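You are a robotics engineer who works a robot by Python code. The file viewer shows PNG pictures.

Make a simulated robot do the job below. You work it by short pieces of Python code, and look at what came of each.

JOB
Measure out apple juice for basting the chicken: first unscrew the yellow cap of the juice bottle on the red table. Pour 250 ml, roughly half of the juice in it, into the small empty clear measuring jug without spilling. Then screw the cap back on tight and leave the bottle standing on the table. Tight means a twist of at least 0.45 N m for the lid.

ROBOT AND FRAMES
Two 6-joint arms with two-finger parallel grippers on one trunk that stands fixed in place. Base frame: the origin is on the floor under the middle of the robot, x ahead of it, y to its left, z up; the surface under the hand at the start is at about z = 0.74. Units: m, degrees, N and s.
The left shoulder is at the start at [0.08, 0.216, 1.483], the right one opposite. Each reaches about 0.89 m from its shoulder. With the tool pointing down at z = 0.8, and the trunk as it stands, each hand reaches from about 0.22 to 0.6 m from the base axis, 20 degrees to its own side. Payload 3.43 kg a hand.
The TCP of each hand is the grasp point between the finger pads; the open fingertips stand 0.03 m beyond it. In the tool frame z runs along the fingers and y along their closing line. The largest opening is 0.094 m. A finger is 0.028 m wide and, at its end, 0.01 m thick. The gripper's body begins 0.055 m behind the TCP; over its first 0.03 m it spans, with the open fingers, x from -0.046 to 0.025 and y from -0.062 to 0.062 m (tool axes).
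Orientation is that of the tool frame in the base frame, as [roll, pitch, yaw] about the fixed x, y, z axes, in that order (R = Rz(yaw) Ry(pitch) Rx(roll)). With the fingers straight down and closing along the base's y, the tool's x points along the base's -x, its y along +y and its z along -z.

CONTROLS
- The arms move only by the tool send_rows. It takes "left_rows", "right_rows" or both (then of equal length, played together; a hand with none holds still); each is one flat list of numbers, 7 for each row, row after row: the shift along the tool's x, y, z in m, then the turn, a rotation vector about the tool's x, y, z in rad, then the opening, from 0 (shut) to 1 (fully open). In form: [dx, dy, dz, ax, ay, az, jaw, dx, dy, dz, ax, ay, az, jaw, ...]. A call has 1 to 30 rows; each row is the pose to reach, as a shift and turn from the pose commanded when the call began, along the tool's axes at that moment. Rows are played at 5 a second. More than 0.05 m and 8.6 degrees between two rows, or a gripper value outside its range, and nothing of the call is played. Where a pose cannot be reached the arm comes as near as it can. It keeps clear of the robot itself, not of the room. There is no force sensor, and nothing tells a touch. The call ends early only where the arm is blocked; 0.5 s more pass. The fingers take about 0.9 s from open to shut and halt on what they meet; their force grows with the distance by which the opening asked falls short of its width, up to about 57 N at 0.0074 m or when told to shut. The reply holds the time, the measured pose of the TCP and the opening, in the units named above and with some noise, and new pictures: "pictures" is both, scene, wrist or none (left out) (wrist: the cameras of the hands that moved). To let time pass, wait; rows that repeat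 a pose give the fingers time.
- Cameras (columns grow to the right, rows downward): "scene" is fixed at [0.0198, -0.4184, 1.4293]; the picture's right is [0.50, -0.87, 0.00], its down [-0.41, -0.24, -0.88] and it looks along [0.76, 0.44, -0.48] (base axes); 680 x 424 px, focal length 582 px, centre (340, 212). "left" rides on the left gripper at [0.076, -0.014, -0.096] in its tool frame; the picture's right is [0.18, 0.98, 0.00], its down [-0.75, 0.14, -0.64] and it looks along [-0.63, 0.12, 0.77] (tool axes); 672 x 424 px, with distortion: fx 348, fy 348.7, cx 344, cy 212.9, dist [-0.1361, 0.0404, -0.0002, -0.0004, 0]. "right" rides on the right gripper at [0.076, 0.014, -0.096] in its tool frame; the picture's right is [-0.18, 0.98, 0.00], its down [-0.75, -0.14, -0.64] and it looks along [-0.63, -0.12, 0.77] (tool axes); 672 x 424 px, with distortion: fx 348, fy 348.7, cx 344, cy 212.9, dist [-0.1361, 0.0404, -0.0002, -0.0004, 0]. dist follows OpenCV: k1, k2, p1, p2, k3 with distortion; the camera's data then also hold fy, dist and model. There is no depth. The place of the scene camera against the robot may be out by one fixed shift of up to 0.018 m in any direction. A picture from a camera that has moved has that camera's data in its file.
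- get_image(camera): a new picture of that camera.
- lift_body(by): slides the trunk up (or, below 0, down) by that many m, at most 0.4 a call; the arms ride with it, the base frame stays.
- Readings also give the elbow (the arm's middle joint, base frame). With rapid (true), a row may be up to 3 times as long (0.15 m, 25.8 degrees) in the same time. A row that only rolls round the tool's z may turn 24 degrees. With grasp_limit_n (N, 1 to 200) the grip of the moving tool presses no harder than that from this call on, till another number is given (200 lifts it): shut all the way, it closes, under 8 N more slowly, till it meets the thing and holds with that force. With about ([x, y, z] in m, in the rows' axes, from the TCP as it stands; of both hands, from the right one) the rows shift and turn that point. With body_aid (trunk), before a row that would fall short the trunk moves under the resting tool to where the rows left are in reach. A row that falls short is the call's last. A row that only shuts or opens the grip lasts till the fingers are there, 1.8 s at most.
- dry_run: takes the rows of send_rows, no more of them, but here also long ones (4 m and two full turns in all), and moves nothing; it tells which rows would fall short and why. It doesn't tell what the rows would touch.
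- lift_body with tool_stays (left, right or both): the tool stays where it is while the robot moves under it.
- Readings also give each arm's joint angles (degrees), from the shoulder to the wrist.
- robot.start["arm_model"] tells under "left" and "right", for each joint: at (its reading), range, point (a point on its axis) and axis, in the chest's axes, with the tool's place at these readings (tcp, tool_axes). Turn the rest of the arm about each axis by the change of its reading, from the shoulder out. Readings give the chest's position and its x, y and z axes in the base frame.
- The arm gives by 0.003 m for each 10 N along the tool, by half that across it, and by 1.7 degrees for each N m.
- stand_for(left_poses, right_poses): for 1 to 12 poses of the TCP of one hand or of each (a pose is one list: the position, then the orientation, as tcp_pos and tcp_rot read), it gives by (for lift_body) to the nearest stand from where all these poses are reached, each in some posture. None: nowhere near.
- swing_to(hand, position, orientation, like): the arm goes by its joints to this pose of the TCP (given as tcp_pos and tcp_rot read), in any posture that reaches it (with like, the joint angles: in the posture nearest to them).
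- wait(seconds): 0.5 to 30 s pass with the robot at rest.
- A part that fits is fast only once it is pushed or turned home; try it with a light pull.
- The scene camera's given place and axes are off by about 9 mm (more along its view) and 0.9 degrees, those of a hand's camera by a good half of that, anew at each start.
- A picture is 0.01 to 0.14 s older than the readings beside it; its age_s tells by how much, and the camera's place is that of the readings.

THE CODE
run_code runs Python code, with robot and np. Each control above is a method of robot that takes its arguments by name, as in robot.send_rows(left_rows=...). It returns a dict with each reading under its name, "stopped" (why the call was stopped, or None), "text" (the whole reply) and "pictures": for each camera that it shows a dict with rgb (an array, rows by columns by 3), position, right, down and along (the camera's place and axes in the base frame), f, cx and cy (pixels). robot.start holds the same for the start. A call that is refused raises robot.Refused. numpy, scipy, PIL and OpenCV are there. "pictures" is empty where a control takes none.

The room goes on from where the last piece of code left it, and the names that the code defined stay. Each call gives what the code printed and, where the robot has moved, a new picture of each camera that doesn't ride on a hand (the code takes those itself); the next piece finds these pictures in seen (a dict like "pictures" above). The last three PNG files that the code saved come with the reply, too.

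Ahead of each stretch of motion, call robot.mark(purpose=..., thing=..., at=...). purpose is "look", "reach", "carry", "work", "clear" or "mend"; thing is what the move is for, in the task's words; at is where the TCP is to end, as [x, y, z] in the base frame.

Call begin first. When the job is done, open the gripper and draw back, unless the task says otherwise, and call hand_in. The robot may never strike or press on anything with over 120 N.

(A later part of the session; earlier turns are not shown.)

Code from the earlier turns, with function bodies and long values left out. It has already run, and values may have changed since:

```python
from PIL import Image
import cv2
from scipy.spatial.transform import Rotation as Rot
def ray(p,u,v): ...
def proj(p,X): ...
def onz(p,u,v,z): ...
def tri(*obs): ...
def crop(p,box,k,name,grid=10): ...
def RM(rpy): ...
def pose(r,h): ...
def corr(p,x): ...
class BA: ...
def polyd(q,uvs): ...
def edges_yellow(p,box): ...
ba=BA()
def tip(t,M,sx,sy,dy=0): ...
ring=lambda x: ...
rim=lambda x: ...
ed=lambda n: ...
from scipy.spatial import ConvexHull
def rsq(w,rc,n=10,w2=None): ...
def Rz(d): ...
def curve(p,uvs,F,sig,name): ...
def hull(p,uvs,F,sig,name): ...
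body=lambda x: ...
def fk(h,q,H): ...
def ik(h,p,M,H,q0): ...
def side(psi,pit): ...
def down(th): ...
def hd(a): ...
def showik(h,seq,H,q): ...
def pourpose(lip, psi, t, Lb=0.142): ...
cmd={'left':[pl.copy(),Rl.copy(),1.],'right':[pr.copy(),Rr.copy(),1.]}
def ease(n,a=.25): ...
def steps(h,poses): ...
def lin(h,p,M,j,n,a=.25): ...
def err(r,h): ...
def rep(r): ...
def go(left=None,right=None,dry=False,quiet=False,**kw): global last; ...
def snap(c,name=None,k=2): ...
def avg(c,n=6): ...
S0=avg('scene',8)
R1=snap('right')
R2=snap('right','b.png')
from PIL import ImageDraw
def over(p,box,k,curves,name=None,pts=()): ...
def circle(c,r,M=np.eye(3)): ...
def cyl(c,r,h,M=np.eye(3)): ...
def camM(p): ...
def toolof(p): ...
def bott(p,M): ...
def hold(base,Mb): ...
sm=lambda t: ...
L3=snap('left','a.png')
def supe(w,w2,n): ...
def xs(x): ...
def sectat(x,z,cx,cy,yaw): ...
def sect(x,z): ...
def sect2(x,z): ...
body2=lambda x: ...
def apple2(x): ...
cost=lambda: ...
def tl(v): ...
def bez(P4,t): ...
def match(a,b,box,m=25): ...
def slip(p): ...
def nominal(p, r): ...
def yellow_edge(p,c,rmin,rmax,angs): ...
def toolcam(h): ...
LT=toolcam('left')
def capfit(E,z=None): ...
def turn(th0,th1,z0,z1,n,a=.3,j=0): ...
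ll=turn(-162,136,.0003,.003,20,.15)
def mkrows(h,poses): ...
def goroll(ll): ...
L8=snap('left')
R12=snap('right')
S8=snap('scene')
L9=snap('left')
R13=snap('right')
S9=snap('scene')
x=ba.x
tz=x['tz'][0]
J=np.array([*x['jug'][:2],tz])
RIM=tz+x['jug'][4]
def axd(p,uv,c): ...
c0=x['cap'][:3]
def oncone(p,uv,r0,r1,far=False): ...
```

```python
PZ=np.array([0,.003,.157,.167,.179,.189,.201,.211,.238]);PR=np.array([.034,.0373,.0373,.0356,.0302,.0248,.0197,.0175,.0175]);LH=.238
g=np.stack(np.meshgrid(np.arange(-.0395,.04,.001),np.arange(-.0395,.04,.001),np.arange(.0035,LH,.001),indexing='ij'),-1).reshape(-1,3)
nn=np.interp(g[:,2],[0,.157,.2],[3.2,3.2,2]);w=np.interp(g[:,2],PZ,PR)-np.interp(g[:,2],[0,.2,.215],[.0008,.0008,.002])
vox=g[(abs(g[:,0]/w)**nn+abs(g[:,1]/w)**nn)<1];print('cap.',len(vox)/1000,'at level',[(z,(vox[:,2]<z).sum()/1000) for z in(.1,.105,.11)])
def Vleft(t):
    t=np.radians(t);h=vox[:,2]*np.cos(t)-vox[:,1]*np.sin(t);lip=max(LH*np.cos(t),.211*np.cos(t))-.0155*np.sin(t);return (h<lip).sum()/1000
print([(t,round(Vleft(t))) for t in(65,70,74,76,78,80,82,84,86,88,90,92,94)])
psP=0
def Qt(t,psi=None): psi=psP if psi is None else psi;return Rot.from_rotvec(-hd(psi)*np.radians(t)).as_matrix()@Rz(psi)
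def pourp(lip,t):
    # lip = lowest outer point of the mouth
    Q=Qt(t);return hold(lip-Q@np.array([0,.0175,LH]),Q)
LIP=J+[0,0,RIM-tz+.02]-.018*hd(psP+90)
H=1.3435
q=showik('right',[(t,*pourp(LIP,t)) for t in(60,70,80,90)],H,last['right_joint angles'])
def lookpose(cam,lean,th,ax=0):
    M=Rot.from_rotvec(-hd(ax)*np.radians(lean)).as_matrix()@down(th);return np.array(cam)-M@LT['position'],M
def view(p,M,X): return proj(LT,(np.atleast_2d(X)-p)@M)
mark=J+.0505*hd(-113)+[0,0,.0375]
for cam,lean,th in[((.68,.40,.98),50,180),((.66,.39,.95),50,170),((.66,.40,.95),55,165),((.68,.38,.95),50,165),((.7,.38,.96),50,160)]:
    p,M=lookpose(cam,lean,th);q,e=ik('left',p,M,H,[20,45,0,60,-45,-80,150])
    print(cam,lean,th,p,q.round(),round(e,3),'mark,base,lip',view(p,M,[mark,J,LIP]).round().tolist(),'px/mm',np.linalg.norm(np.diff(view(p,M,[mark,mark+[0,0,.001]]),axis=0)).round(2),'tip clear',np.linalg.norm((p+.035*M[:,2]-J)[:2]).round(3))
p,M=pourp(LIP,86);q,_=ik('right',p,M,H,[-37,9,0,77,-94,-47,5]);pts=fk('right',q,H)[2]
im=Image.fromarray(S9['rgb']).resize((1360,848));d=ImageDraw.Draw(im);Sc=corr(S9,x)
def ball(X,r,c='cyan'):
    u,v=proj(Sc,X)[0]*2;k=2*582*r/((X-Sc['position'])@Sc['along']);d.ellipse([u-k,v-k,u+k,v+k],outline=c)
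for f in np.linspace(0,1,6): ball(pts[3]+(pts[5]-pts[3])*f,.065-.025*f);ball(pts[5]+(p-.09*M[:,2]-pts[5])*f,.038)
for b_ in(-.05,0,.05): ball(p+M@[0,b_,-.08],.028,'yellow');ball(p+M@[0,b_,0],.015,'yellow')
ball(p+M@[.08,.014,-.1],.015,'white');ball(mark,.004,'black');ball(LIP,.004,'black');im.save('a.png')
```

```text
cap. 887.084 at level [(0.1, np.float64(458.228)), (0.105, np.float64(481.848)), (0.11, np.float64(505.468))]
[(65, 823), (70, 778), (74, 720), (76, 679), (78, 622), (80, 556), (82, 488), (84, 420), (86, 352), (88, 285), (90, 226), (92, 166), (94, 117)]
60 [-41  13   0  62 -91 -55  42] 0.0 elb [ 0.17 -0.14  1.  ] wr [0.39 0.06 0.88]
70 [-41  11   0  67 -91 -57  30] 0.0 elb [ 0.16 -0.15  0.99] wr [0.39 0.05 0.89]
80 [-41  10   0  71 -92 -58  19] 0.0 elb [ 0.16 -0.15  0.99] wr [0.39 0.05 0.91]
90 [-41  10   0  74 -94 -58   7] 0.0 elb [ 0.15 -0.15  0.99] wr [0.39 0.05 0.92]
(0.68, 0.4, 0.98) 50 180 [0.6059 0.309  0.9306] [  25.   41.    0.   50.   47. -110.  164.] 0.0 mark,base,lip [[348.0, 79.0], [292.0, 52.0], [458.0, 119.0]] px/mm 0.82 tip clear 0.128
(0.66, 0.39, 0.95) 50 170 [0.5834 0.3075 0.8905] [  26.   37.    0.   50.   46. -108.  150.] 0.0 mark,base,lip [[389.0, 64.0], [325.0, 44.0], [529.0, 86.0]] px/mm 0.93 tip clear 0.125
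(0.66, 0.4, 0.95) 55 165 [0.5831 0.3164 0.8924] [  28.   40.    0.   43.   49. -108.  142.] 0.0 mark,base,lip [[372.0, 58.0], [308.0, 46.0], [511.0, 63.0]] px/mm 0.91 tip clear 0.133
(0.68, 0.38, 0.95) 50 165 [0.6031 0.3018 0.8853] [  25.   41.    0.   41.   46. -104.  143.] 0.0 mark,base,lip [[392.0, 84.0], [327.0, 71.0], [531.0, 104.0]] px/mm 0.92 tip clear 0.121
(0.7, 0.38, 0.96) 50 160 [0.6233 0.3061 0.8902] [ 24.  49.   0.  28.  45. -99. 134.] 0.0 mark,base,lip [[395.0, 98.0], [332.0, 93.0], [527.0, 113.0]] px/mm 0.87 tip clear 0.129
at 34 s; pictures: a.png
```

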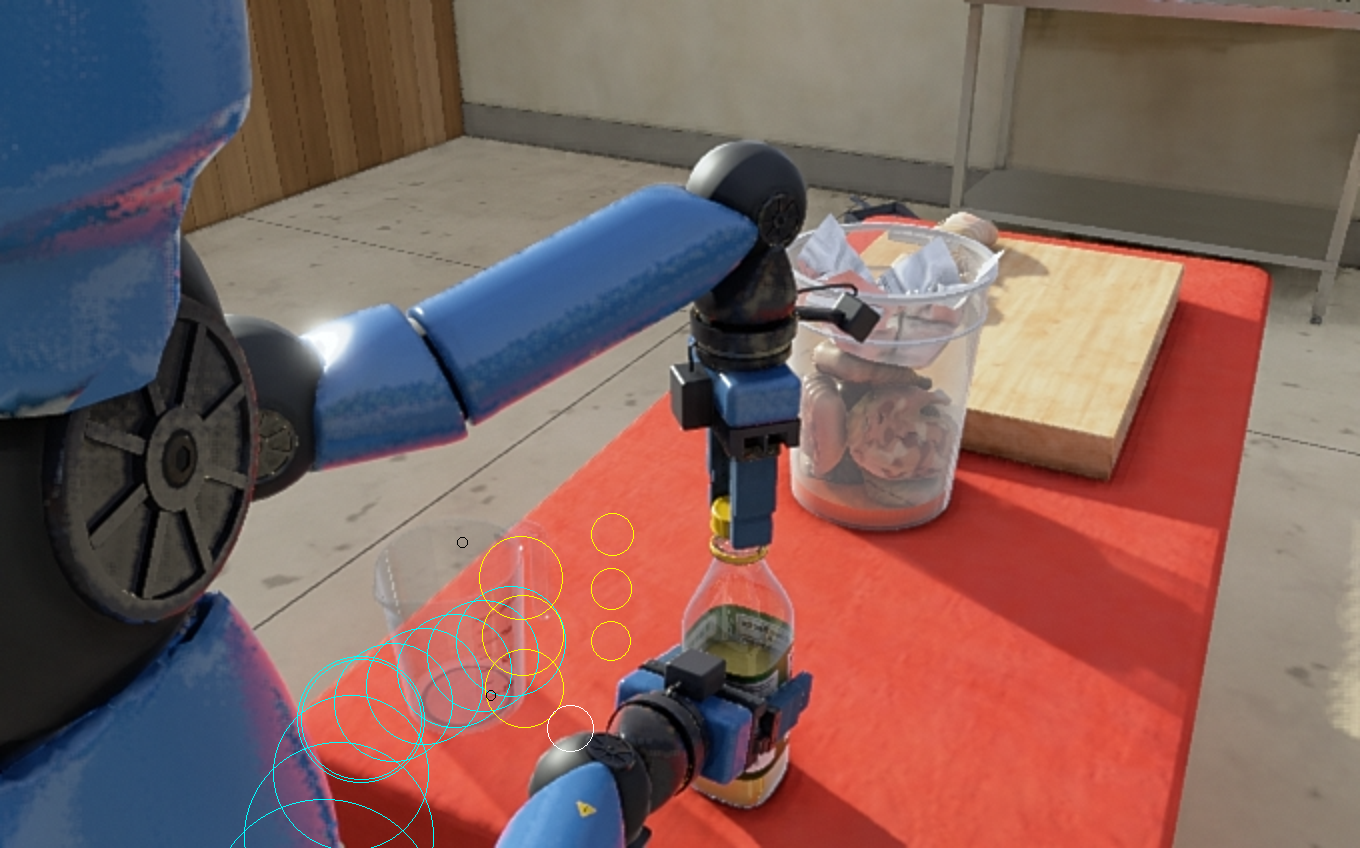

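```python
from scipy.interpolate import PchipInterpolator as PC
REST={h:[v.copy() if hasattr(v,'copy') else v for v in cmd[h]] for h in cmd}
def lipat(t): return J+[0,0,RIM-tz+np.interp(t,[60,70,78,83],[.052,.036,.026,.021])]-.018*hd(psP+90)
bsurf=np.array([[w*np.cos(a)*k,w*np.sin(a)*k,z] for z in np.arange(0,LH+.001,.004) for w in[max(np.interp(z,PZ,PR),.0207*(.215<z<.225))] for a in np.radians(np.arange(0,360,15)) for k in[1+.13*np.sin(2*a)**2*(z<.19)]])
hsurf=np.array([[a,b,c] for a in(-.046,0,.025) for b in(-.066,0,.066) for c in(-.055,-.085,-.12)]+[[a,b,c] for a in(-.014,.014) for b in(-.057,.057) for c in(.03,0,-.04)]+[[.095,b,c] for b in(-.03,.03) for c in(-.08,-.12)])
def jugclear(X):
    X=X-J;r=np.hypot(X[:,0],X[:,1]);z=np.clip(X[:,2],0,RIM-tz);return np.hypot(r-(.0495+.0095*z/.148),X[:,2]-z).min()
def rpts(p,M): b,Q=bott(p,M);return np.vstack([b+bsurf@Q.T,p+hsurf@M.T])
n=28;T1=68
b0,Q0=bott(*cmd['right'][:2]);lip0=b0+Q0@[0,.0175,LH];lipE=lipat(T1);rr=[]
for i in range(1,n+1):
    u=np.clip((i-3)/(n-3),0,1);t=T1*sm((u-.08)/.92);f=sm((u-.05)/.95)
    lip=lip0+(lipE-lip0)*f;lip[2]=PC([0,.12,.3,.55,.8,1],[lip0[2],lip0[2]+.012,lip0[2]+.028,lip0[2]+.005,lipE[2]+.014,lipE[2]])(u)
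    rr.append((*pourp(lip,t),0))
pV,MV=lookpose((.675,.40,.957),50,170);p0=cmd['left'][0];ll=[]
def lookM(lean,th): return Rot.from_rotvec(-hd(0)*np.radians(lean)).as_matrix()@down(th)
for i in range(1,n+1):
    u=min(i/22,1);f=sm((u-.1)/.8)
    p=p0+(pV-p0)*f;p[0]+=.04*np.sin(np.pi*f);p[2]=PC([0,.14,.3,.6,1],[p0[2],p0[2]+.022,p0[2]+.028,p0[2]-.005,pV[2]])(u)
    ll.append((p,lookM(50*sm((u-.15)/.85),136+34*sm((u-.15)/.85)),0))
ql,qr=last['left_joint angles'],last['right_joint angles']
for (p,M,_),(a,A,_) in zip(rr,ll):
    X=rpts(p,M);Y=a+np.vstack([hsurf[:27],hsurf[27:39]*[1,.6,1],hsurf[39:],circle([0,0,.034],.02)[::6]])@A.T;qr,e=ik('right',p,M,H,qr);ql,e2=ik('left',a,A,H,ql)
    print('R table %.3f jug %.3f | L jug %.3f bottle %.3f'%(X[:,2].min()-tz,jugclear(X),jugclear(Y),np.linalg.norm(X[::3,None]-Y[None],axis=2).min()),qr.round().astype(int),ql.round().astype(int),round(e+e2,3))
print([(t,round(jugclear(rpts(*pourp(lipat(t),t))),3)) for t in(68,72,76,80,84,88,92,96)])
go(ll,rr,dry=True)
```

```text
R table -0.000 jug 0.120 | L jug 0.187 bottle 0.006 [-20   4   0  75 -70 -20  74] [ -29   53    0   55    0 -108  165] 0.0
R table -0.000 jug 0.120 | L jug 0.191 bottle 0.014 [-20   4   0  75 -70 -20  74] [ -29   53    0   56    0 -109  165] 0.0
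R table -0.000 jug 0.120 | L jug 0.192 bottle 0.019 [-20   4   0  75 -70 -20  74] [ -29   53    0   56    0 -110  165] 0.0
R table 0.004 jug 0.121 | L jug 0.186 bottle 0.018 [-20   4   0  76 -68 -21  72] [ -28   53    0   58    0 -111  164] 0.0
R table 0.008 jug 0.121 | L jug 0.176 bottle 0.016 [-20   4   0  77 -66 -21  70] [ -26   52    0   60    1 -112  164] 0.0
R table 0.012 jug 0.119 | L jug 0.163 bottle 0.017 [-20   4   0  78 -64 -22  68] [ -24   50    0   63    3 -113  163] 0.0
R table 0.016 jug 0.117 | L jug 0.148 bottle 0.020 [-21   4   0  79 -63 -23  66] [ -21   49    0   66    5 -113  162] 0.0
R table 0.020 jug 0.114 | L jug 0.132 bottle 0.037 [-21   4   0  80 -62 -24  63] [ -17   47    0   69    8 -114  162] 0.0
R table 0.025 jug 0.110 | L jug 0.116 bottle 0.059 [-22   3   0  81 -62 -26  61] [ -13   46    0   71   12 -114  162] 0.0
R table 0.028 jug 0.106 | L jug 0.101 bottle 0.082 [-23   3   0  82 -62 -28  58] [  -8   44    0   73   16 -114  161] 0.0
R table 0.029 jug 0.100 | L jug 0.090 bottle 0.104 [-24   3   0  82 -63 -29  56] [  -4   42    0   74   20 -114  161] 0.0
R table 0.030 jug 0.094 | L jug 0.081 bottle 0.127 [-25   3   0  82 -65 -31  55] [   1   41    0   74   25 -114  160] 0.0
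R table 0.030 jug 0.088 | L jug 0.073 bottle 0.147 [-26   4   0  82 -67 -33  53] [   6   40    0   74   29 -114  160] 0.0
R table 0.031 jug 0.082 | L jug 0.070 bottle 0.165 [-27   4   0  82 -69 -35  51] [  10   39    0   73   33 -114  160] 0.0
R table 0.033 jug 0.075 | L jug 0.068 bottle 0.180 [-28   4   0  81 -71 -37  49] [  15   38    0   72   37 -114  159] 0.0
R table 0.036 jug 0.070 | L jug 0.071 bottle 0.192 [-30   5   0  80 -73 -39  47] [  18   38    0   69   40 -114  158] 0.0
R table 0.040 jug 0.064 | L jug 0.076 bottle 0.200 [-31   5   0  80 -75 -41  45] [  22   38    0   66   42 -114  157] 0.0
R table 0.044 jug 0.060 | L jug 0.079 bottle 0.203 [-32   5   0  79 -77 -44  43] [  24   38    0   62   44 -114  155] 0.0
R table 0.048 jug 0.055 | L jug 0.078 bottle 0.201 [-34   6   0  78 -79 -46  40] [  26   39    0   57   45 -112  154] 0.0
R table 0.052 jug 0.051 | L jug 0.074 bottle 0.192 [-35   7   0  77 -81 -47  39] [  26   40    0   53   46 -111  152] 0.0
R table 0.056 jug 0.046 | L jug 0.068 bottle 0.182 [-36   7   0  76 -83 -49  37] [  26   40    0   48   46 -109  151] 0.0
R table 0.061 jug 0.038 | L jug 0.063 bottle 0.173 [-37   8   0  74 -84 -51  35] [  27   41    0   43   46 -106  148] 0.0
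R table 0.067 jug 0.030 | L jug 0.063 bottle 0.163 [-38   9   0  74 -85 -53  33] [  27   41    0   43   46 -106  148] 0.0
R table 0.072 jug 0.024 | L jug 0.063 bottle 0.155 [-39   9   0  73 -86 -54  31] [  27   41    0   43   46 -106  148] 0.0
R table 0.077 jug 0.019 | L jug 0.063 bottle 0.148 [-40  10   0  72 -87 -55  29] [  27   41    0   43   46 -106  148] 0.0
R table 0.080 jug 0.015 | L jug 0.063 bottle 0.143 [-41  10   0  72 -88 -56  28] [  27   41    0   43   46 -106  148] 0.0
R table 0.082 jug 0.012 | L jug 0.063 bottle 0.139 [-41  10   0  71 -88 -56  28] [  27   41    0   43   46 -106  148] 0.0
R table 0.082 jug 0.010 | L jug 0.063 bottle 0.138 [-41  10   0  71 -88 -56  28] [  27   41    0   43   46 -106  148] 0.0
[(68, np.float64(0.01)), (72, np.float64(0.01)), (76, np.float64(0.01)), (80, np.float64(0.01)), (84, np.float64(0.011)), (88, np.float64(0.014)), (92, np.float64(0.017)), (96, np.float64(0.021))]
{'left': (np.float64(0.0355), np.float64(4.8)), 'right': (np.float64(0.0067), np.float64(4.4))}
every row is in reach
at 34 s; pictures: scene
```

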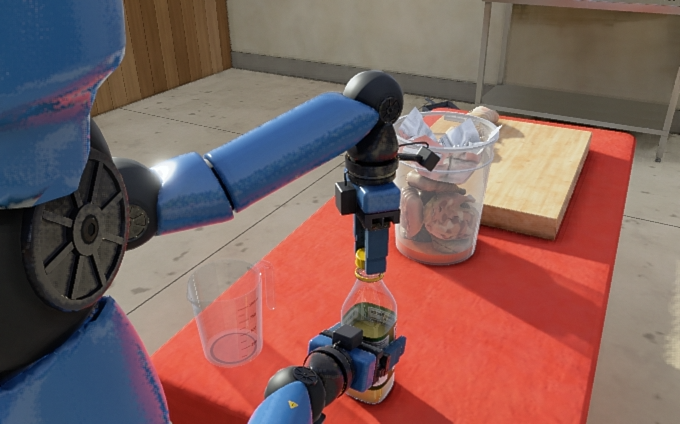

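```python
def lipat(t): return J+[0,0,RIM-tz+np.interp(t,[60,70,78,83],[.056,.040,.029,.023])]-.018*hd(psP+90)
rr=[(p+[0,0,.004*sm((i-10)/17)],M,j) for i,(p,M,j) in enumerate(rr)]
robot.mark(purpose='carry',thing='juice bottle',at=[float(v) for v in rr[-1][0]])
go(ll,rr)
LV0=avg('left',6);SV0=snap('scene');R14=snap('right','c.png');slip(R14)
def state(r=None):
    b,Q=bott(*pose(r or last,'right'));lip=b+Q@[0,.0175,LH];t=np.degrees(np.arccos(Q[2,2]));print('tilt %.2f'%t,'lip-J',lip-J-[0,0,RIM-tz]);return b,Q,t
b,Q,t=state()
jc=[circle(J+[0,0,RIM-tz],.0586),circle(J+[0,0,.003],.0388),circle(J+[0,0,.0375],.0505),circle(b+Q@[0,0,LH],.0175,Q)]
over(LV0,(230,0,630,220),3,jc,'a.png');over(SV0,(170,220,330,380),6,jc,'b.png')
```

```text
t 40.5 stopped None chest [0.0007, 0.0006, 1.3436]
left [0.5996, 0.3173, 0.8985] [130.6, -7.5, -6.5] w 0.0395 q [26.5, 41.0, 0.0, 44.3, 45.6, -106.7, 148.7] err mm [ 1.2 -0.2  1. ] deg [ 0.18  0.12 -0.01]
right [0.5838, -0.0038, 0.8867] [-96.6, 21.0, -108.1] w 0.0774 q [-41.1, 9.9, 0.0, 71.7, -88.2, -56.5, 27.3] err mm [-1.  -2.1 -2.5] deg [-0.03 -0.09  0.01]
slip [(-0.14, 0.23, 0.98), (0.2, 0.0, 0.99), (-0.08, 0.3, 0.98)]
tilt 68.03 lip-J [-0.0011 -0.0201  0.0406]
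at 41 s; pictures: scene, c.png, a.png, b.png
```

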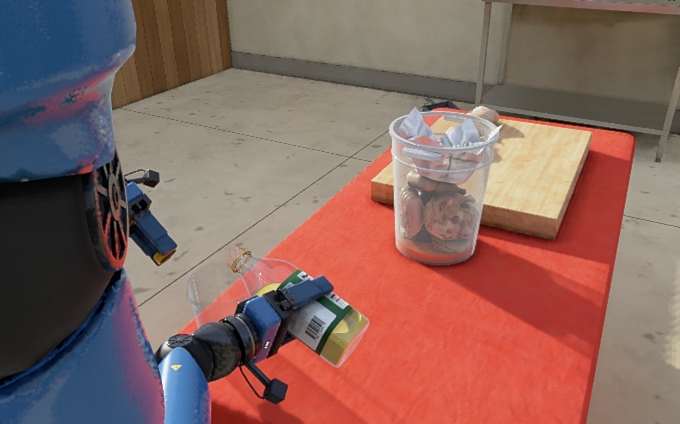

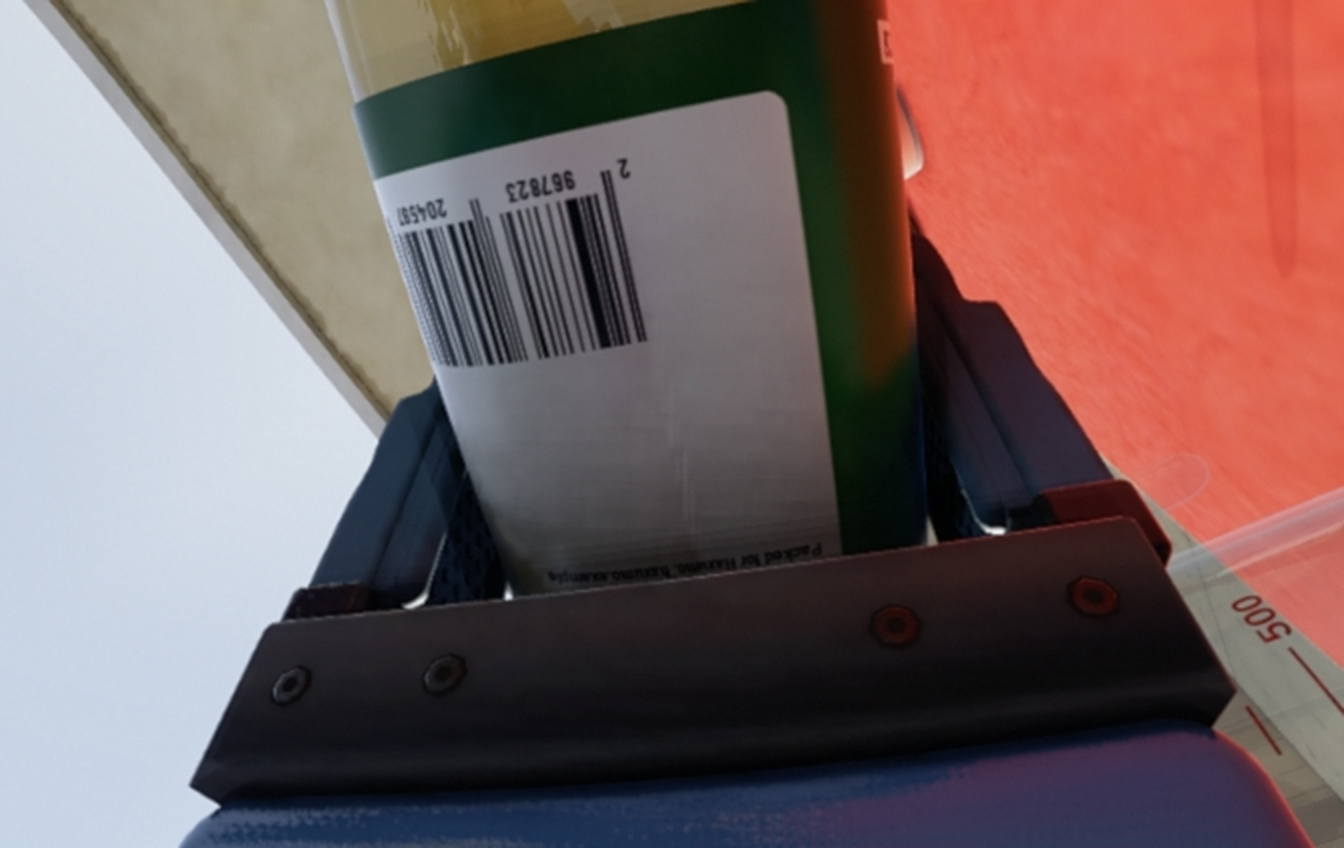

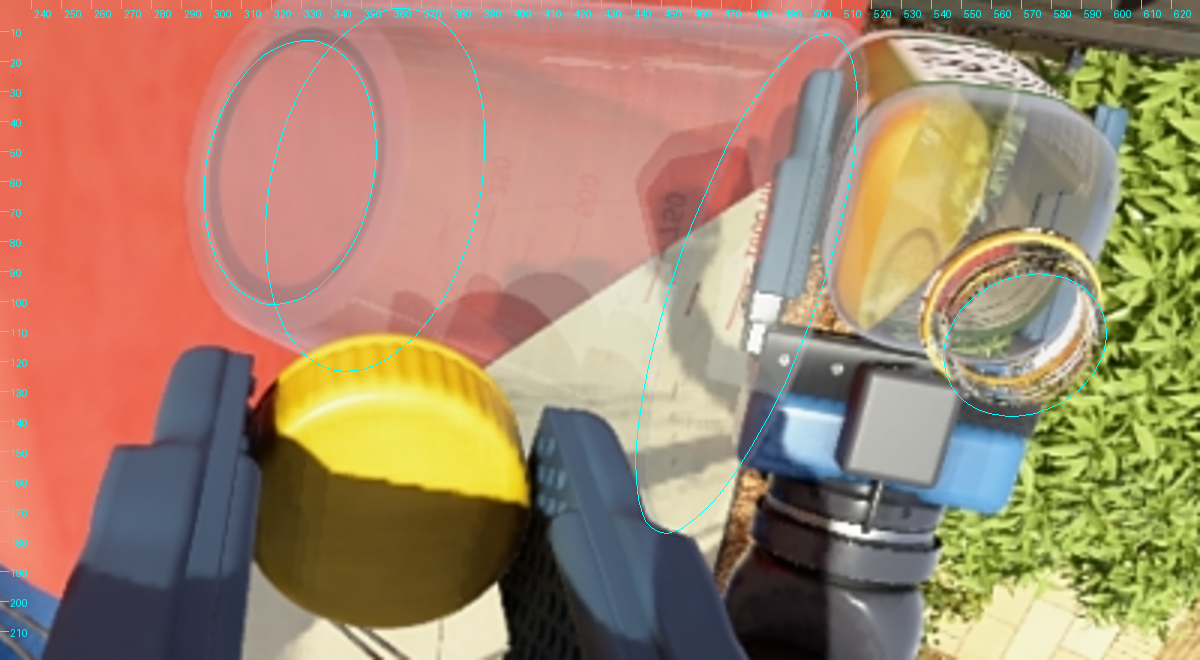

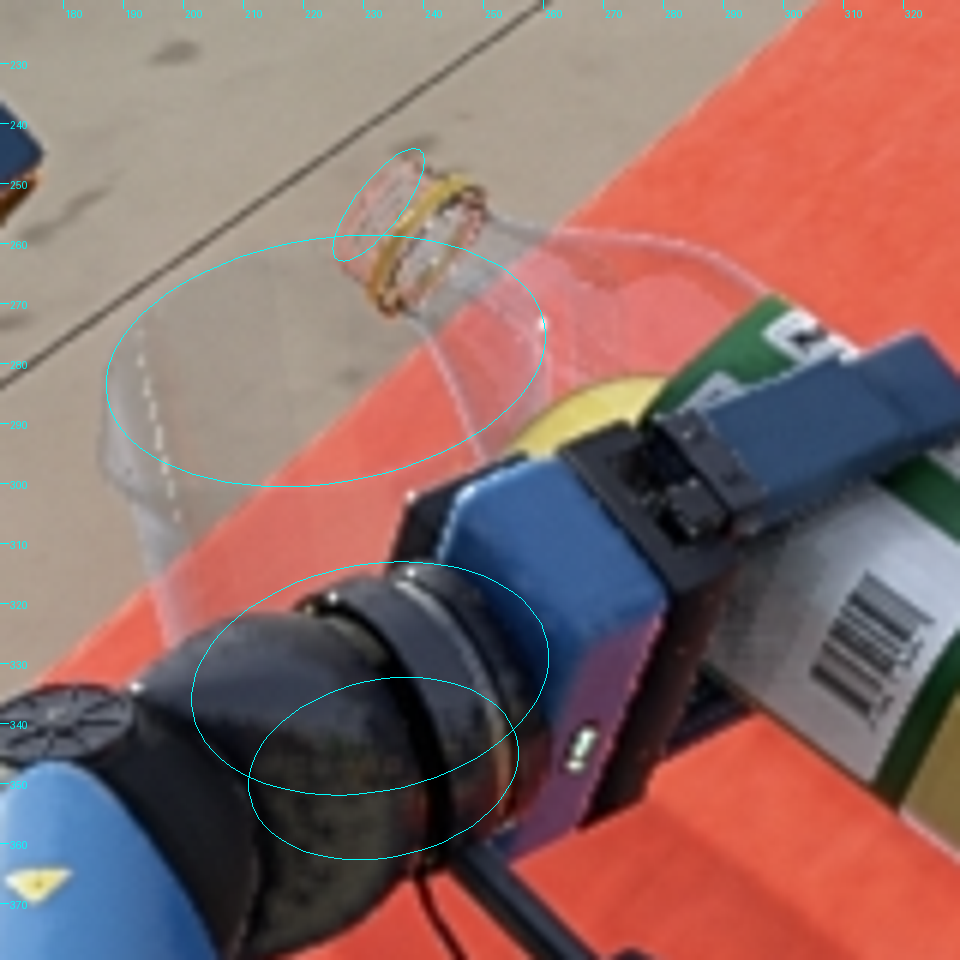

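```python
def avgf(c,n):
    ps=[snap(c) for _ in range(n)];p=dict(ps[-1]);p['f32']=np.mean([q['rgb'] for q in ps],0);p['rgb']=p['f32'].round().astype(np.uint8);return p
LV0=avgf('left',12)
a=LV0['f32'];e=np.clip(128+(a-cv2.GaussianBlur(a,(0,0),5))*7,0,255).astype(np.uint8)
crop(e,(285,0,445,130),8,'a.png');crop(LV0,(285,0,525,185),5,'b.png')
```

```text
at 41 s; pictures: a.png, b.png
```

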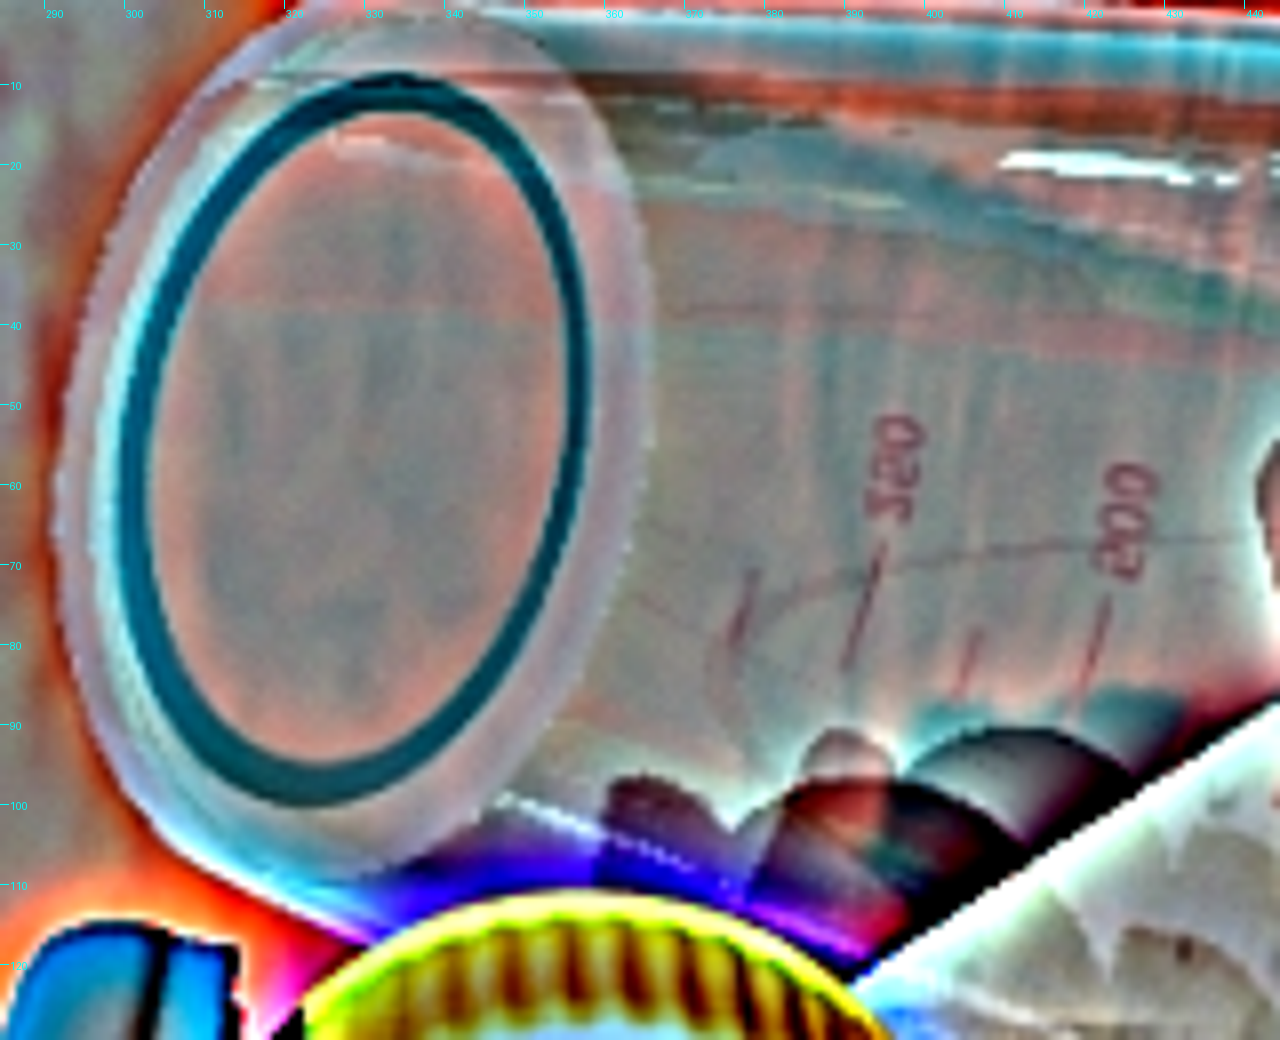

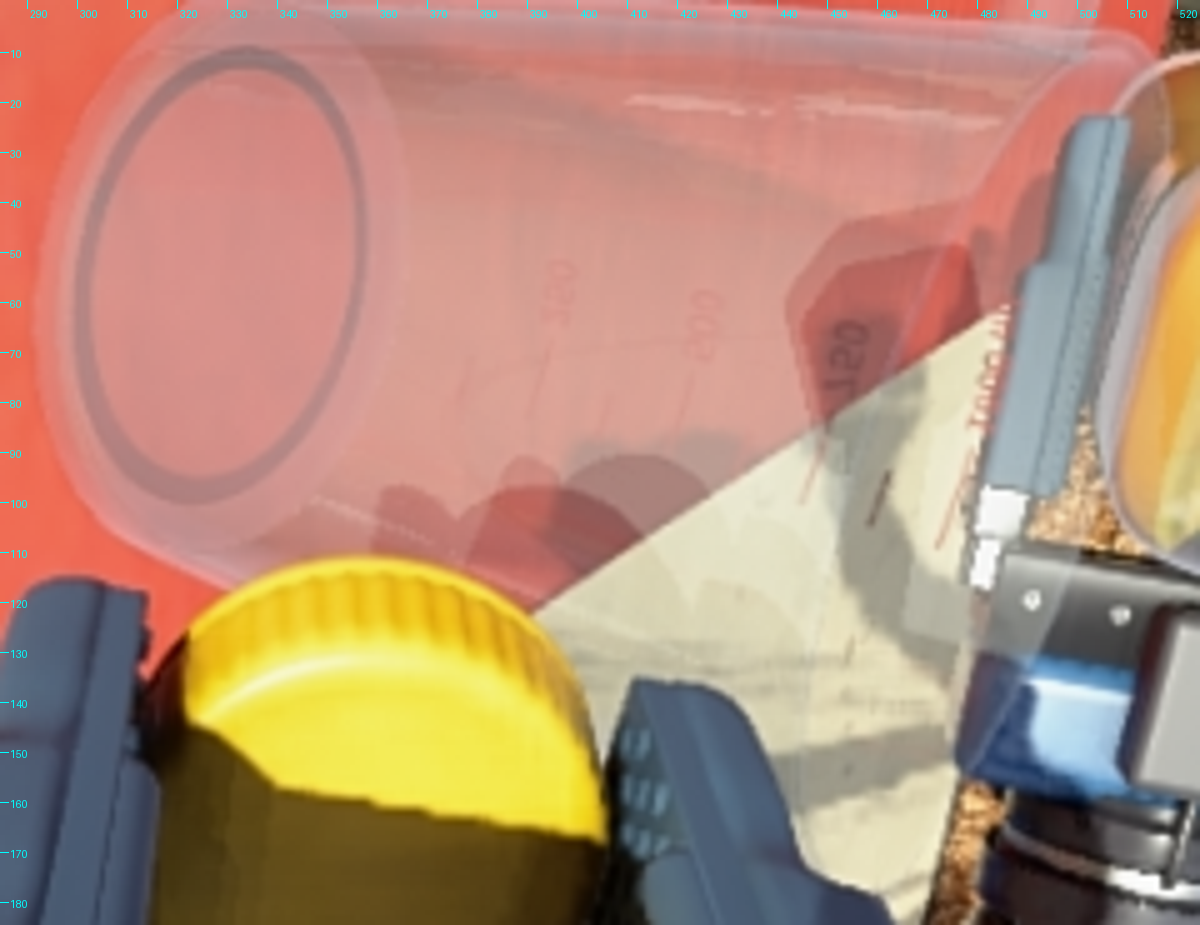

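```python
LVc=corr(LV0,ba.x);LVc['cam']='v';S0c=corr(S0,ba.x);S0c['cam']='s';L3c=corr(L3,ba.x);L3c['cam']='l3'
jb=BA()
for k in('v','s','l3'): jb.var(k,[0]*6,[.0015]*3+[.003]*3)
jb.var('J',J,[.002,.002,.0005]);jb.var('g',[.0388,.003,.0586,.1484,.0495,.0585,.047,.005],[.002,.002,.002,.003,.003,.003,.003,.003]);jb.var('mh',[.021,.038,.054,.069,.083,.096,.11,.123],.01);jb.var('az',[-1.21,-1.13,-1.04],.1)
ring=lambda x:(x['J']+[0,0,x['g'][1]],x['g'][0]);rim=lambda x:(x['J']+[0,0,x['g'][3]],x['g'][2]);ro=lambda x,z:x['g'][4]+(x['g'][5]-x['g'][4])*z/.148
jb.circ(LVc,[(333.5,10.8),(356.3,45),(324,97.5),(301.3,60),(348.5,20.5),(345.5,84),(307,87),(312,23.5)],ring,.5,'ringV')
jb.circ(LVc,[(497,13),(478,38),(462,72),(452,105),(447,135),(518,30),(497,122),(480,152)],rim,1,'rimV')
jb.circ(LVc,[(366,45),(360,78),(345,102),(326,109.5),(357,10)],lambda x:(x['J']+[0,0,x['g'][7]],x['g'][6]),.7,'floorV')
jb.circ(S0c,[(211,350),(229,362.6),(255.7,345),(237,332.8),(218,338.7),(246,357.8)],ring,.7,'ring');jb.circ(S0c,[(227,258),(206,264.5),(190,277),(225,299.7),(246,294),(259,280),(244,261)],rim,1,'rim')
jb.circ(L3c,[(118,75),(141,50.6),(170,63),(180,87),(158,113.3),(128,99)],ring,.7,'ringL3');jb.circ(L3c,[(9,110),(20,83.5),(57,75.7),(100,92),(130,122),(141.8,155),(46,170)],rim,1,'rimL3')
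mk=lambda i,a:(lambda x:x['J']+ro(x,x['mh'][i])*hd(x['az'][a]*100)+[0,0,x['mh'][i]])
for i,uv in enumerate([(241.8,356.4),(241.3,349),(240.7,342),(240,335.3),(239.5,329),(238.7,322.8),(238.2,316),(237.5,310)]): jb.pt(S0c,uv,mk(i,0),.6,'mS')
jb.pt(S0c,(249.5,345.6),mk(1,2),.7,'mS')
for i,a,uv in[(0,0,(376.3,80.5)),(0,1,(378.8,70.5)),(1,0,(390.2,83)),(1,2,(394.8,67)),(2,0,(404.3,86.5)),(2,1,(406.7,78)),(3,2,(423,73.5)),(5,0,(444.7,100.3)),(6,0,(458,104.3)),(6,1,(462,94)),(7,0,(471.8,109.3))]: jb.pt(LVc,uv,mk(i,a),.5,'mV')
def hullj(p,uvs,name):
    uvs=np.array(uvs,float)
    def g(x):
        q=proj(corr(p,x),np.vstack([circle(x['J']+[0,0,z],ro(x,z)) for z in(.004,.145)]));h=ConvexHull(q).vertices;return polyd(q[np.r_[h,h[0]]],uvs)/.7
    jb.f.append((name,g))
hullj(LVc,[(312,109),(322,114.5),(400,1),(440,3),(495,5.5)],'silV');hullj(S0c,[(203,351),(194,315),(262.3,340),(261.5,310)],'silS');hullj(L3c,[(125,43.5),(100,53),(70,64.5),(182,114),(170,130),(155,153)],'silL3')
jb.solve()
```

```text
v [-0.0008  0.001   0.0008  0.0001 -0.0031 -0.0004] +- [0.0012 0.0011 0.0012 0.0025 0.0026 0.0023]
s [-0.0001 -0.0003  0.0001  0.0004  0.0009 -0.001 ] +- [0.0014 0.0013 0.0015 0.0017 0.0017 0.0028]
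l3 [ 0.0003 -0.0007 -0.0005  0.0002  0.0003  0.001 ] +- [0.0012 0.0012 0.0012 0.0023 0.0025 0.0028]
J [0.5865 0.1547 0.735 ] +- [0.0011 0.0011 0.0005]
g [0.0382 0.0026 0.0586 0.1481 0.05   0.0588 0.0481 0.0074] +- [0.0002 0.0012 0.0004 0.001  0.0004 0.0005 0.0008 0.0015]
mh [0.0242 0.0403 0.0558 0.0704 0.0842 0.0985 0.1116 0.1247] +- [0.0012 0.0012 0.0011 0.0012 0.0017 0.0011 0.0011 0.0011]
az [-1.2163 -1.1188 -1.039 ] +- [0.0034 0.0039 0.0044]
[('ringV', 1.2), ('rimV', 0.9), ('floorV', 0.9), ('ring', 0.5), ('rim', 0.7), ('ringL3', 1.3), ('rimL3', 0.4), ('mS', 0.5), ('mS', 0.0), ('mS', 0.2), ('mS', 0.2), ('mS', 0.4), ('mS', 0.6), ('mS', 0.5), ('mS', 0.6), ('mS', 0.8), ('mV', 1.7), ('mV', 0.4), ('mV', 0.6), ('mV', 0.3), ('mV', 1.5), ('mV', 0.4), ('mV', 0.5), ('mV', 0.4), ('mV', 0.2), ('mV', 0.3), ('mV', 0.9), ('silV', 0.8), ('silS', 0.5), ('silL3', 0.9)]
at 41 s; pictures: none, as the robot has not moved
```

```python
LVj=corr(LVc,jb.x);Jj=jb.x['J'];gj=jb.x['g']
HV=np.r_[gj[7],jb.x['mh'][:4]];VV=np.array([0,125,250,375,500.])
def lvl(V):
    h=np.interp(V,VV,HV);return proj(LVj,circle(Jj+[0,0,h],ro(jb.x,h)-.002))
def lipat(t): return J+[0,0,RIM-tz+np.interp(t,[60,70,78,83],[.056,.040,.031,.026])]-np.interp(t,[68,82],[.018,.013])*hd(psP+90)
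print([(t,round(jugclear(rpts(*pourp(lipat(t),t))),3)) for t in(68,72,76,80,84,88,92)])
tc=68.
def tilt(t,n,hold_=0,a=.35):
    global tc
    rows=[(*pourp(lipat(tc+(t-tc)*f),tc+(t-tc)*f),0) for f in ease(n,a)];rows+=[rows[-1]]*hold_
    r=go(right=rows,quiet=True);tc=t;print('t',r['clock'],'cmd',t,end=' ');state();return r
def show(p,Vs=(125,250),name='a.png'):
    box=(280,0,620,190);k=4;im=crop(p,box,k,None);d=ImageDraw.Draw(im)
    for V in Vs:
        for u,v in((lvl(V)-box[:2]+.5)*k): d.ellipse([u-1,v-1,u+1,v+1],fill='blue' if V==250 else 'green')
    im.save(name)
robot.mark(purpose='work',thing='apple juice',at=[float(v) for v in pourp(lipat(89),89)[0]])
tilt(79,7)
A=snap('left');show(A);crop(snap('scene'),(170,220,380,380),5,'b.png')
```

```text
[(68, np.float64(0.013)), (72, np.float64(0.012)), (76, np.float64(0.012)), (80, np.float64(0.012)), (84, np.float64(0.012)), (88, np.float64(0.016)), (92, np.float64(0.02))]
t 42.1 cmd 79 tilt 78.81 lip-J [-0.0026 -0.0151  0.0292]
at 43 s; pictures: scene, a.png, b.png
```

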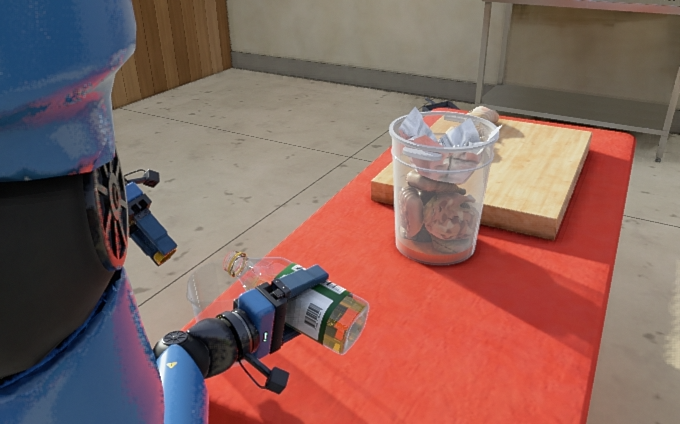

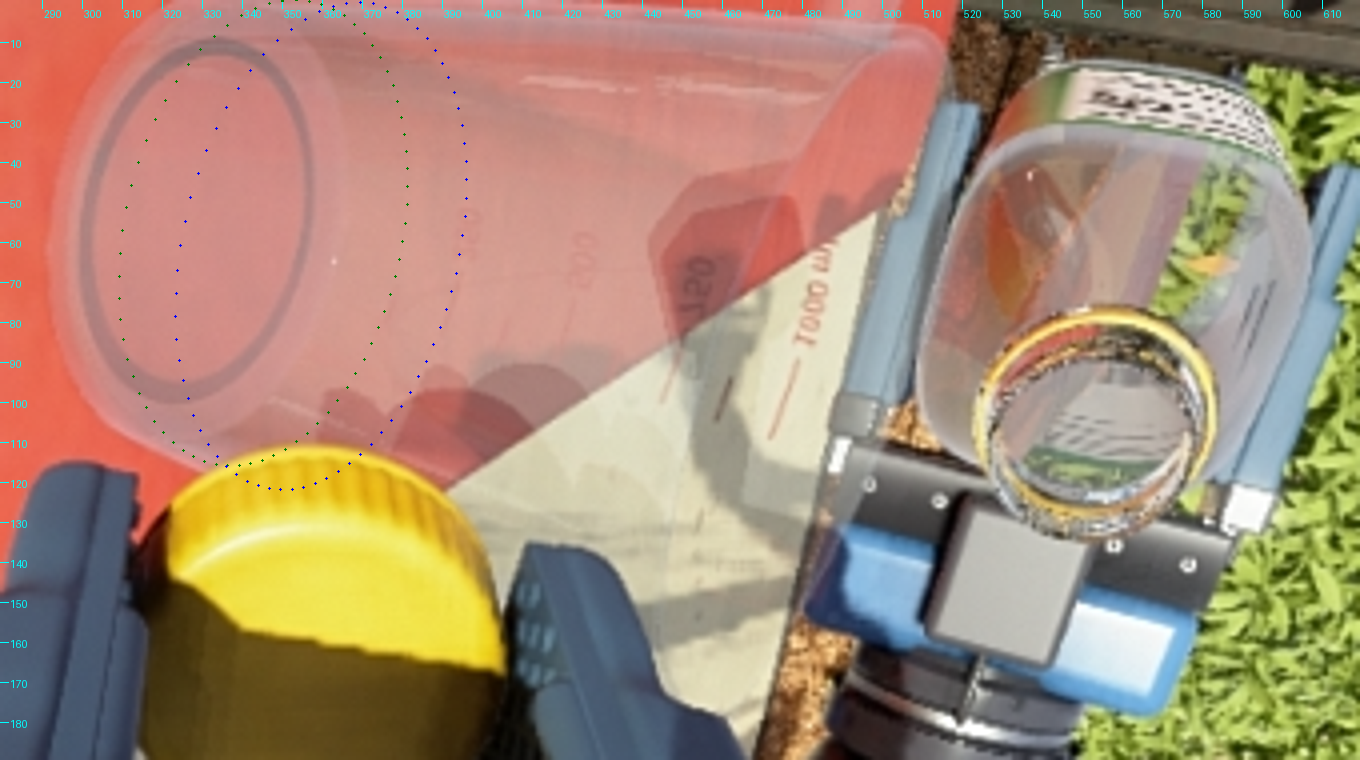

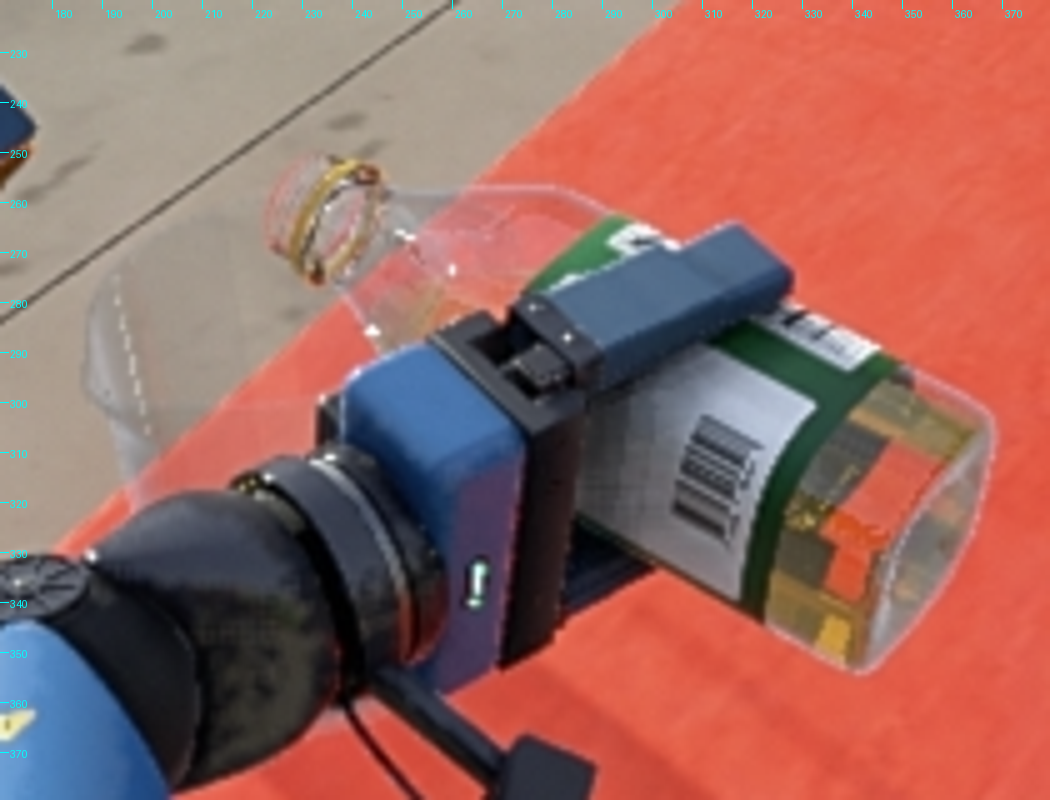

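```python
tilt(84,7)
A=snap('left');show(A);crop(snap('scene'),(170,220,380,380),5,'b.png')
```

```text
t 44.5 cmd 84 tilt 84.15 lip-J [-0.0016 -0.0136  0.0238]
at 47 s; pictures: scene, a.png, b.png
```

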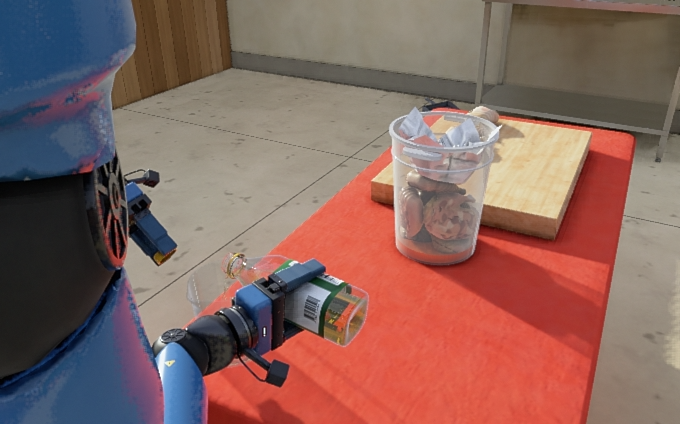

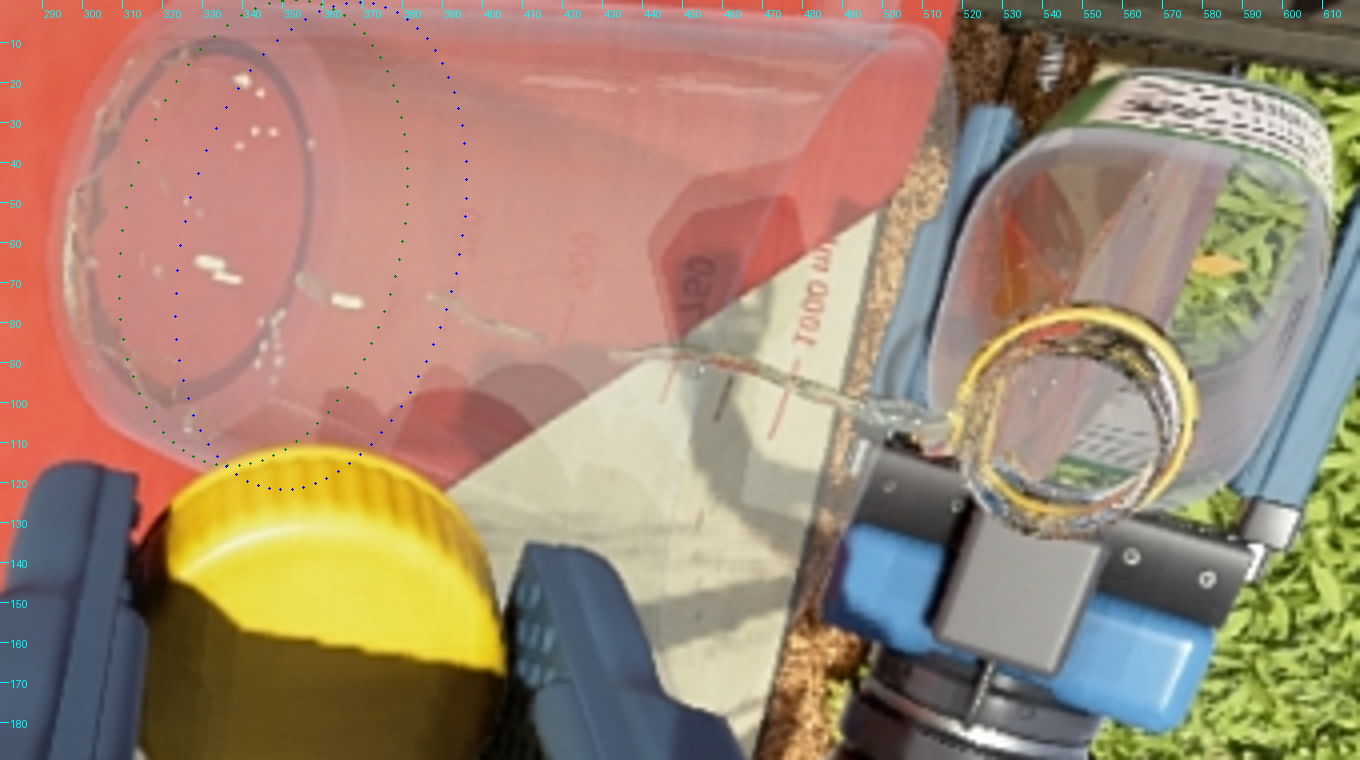

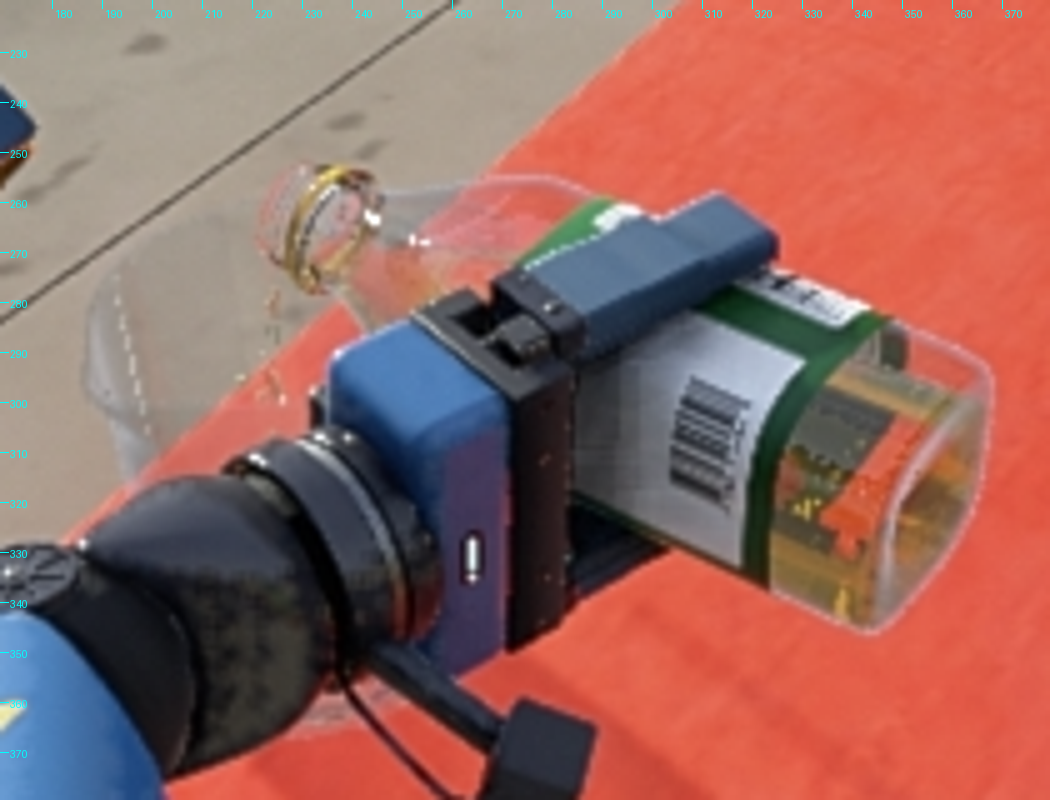

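```python
tilt(87,8,5)
A=snap('left');show(A,())
def enh(p,name,k=8,box=(285,0,445,130),g=5):
    a=p.get('f32',p['rgb'].astype(np.float64));e=np.clip(128+(a-cv2.GaussianBlur(a,(0,0),5))*g,0,255).astype(np.uint8);return crop(e,box,k,name)
A2=snap('left');crop(A2,(285,0,445,130),8,'b.png')
```

```text
t 53.5 cmd 87 tilt 87.12 lip-J [-0.0009 -0.0139  0.025 ]
at 56 s; pictures: scene, a.png, b.png
```

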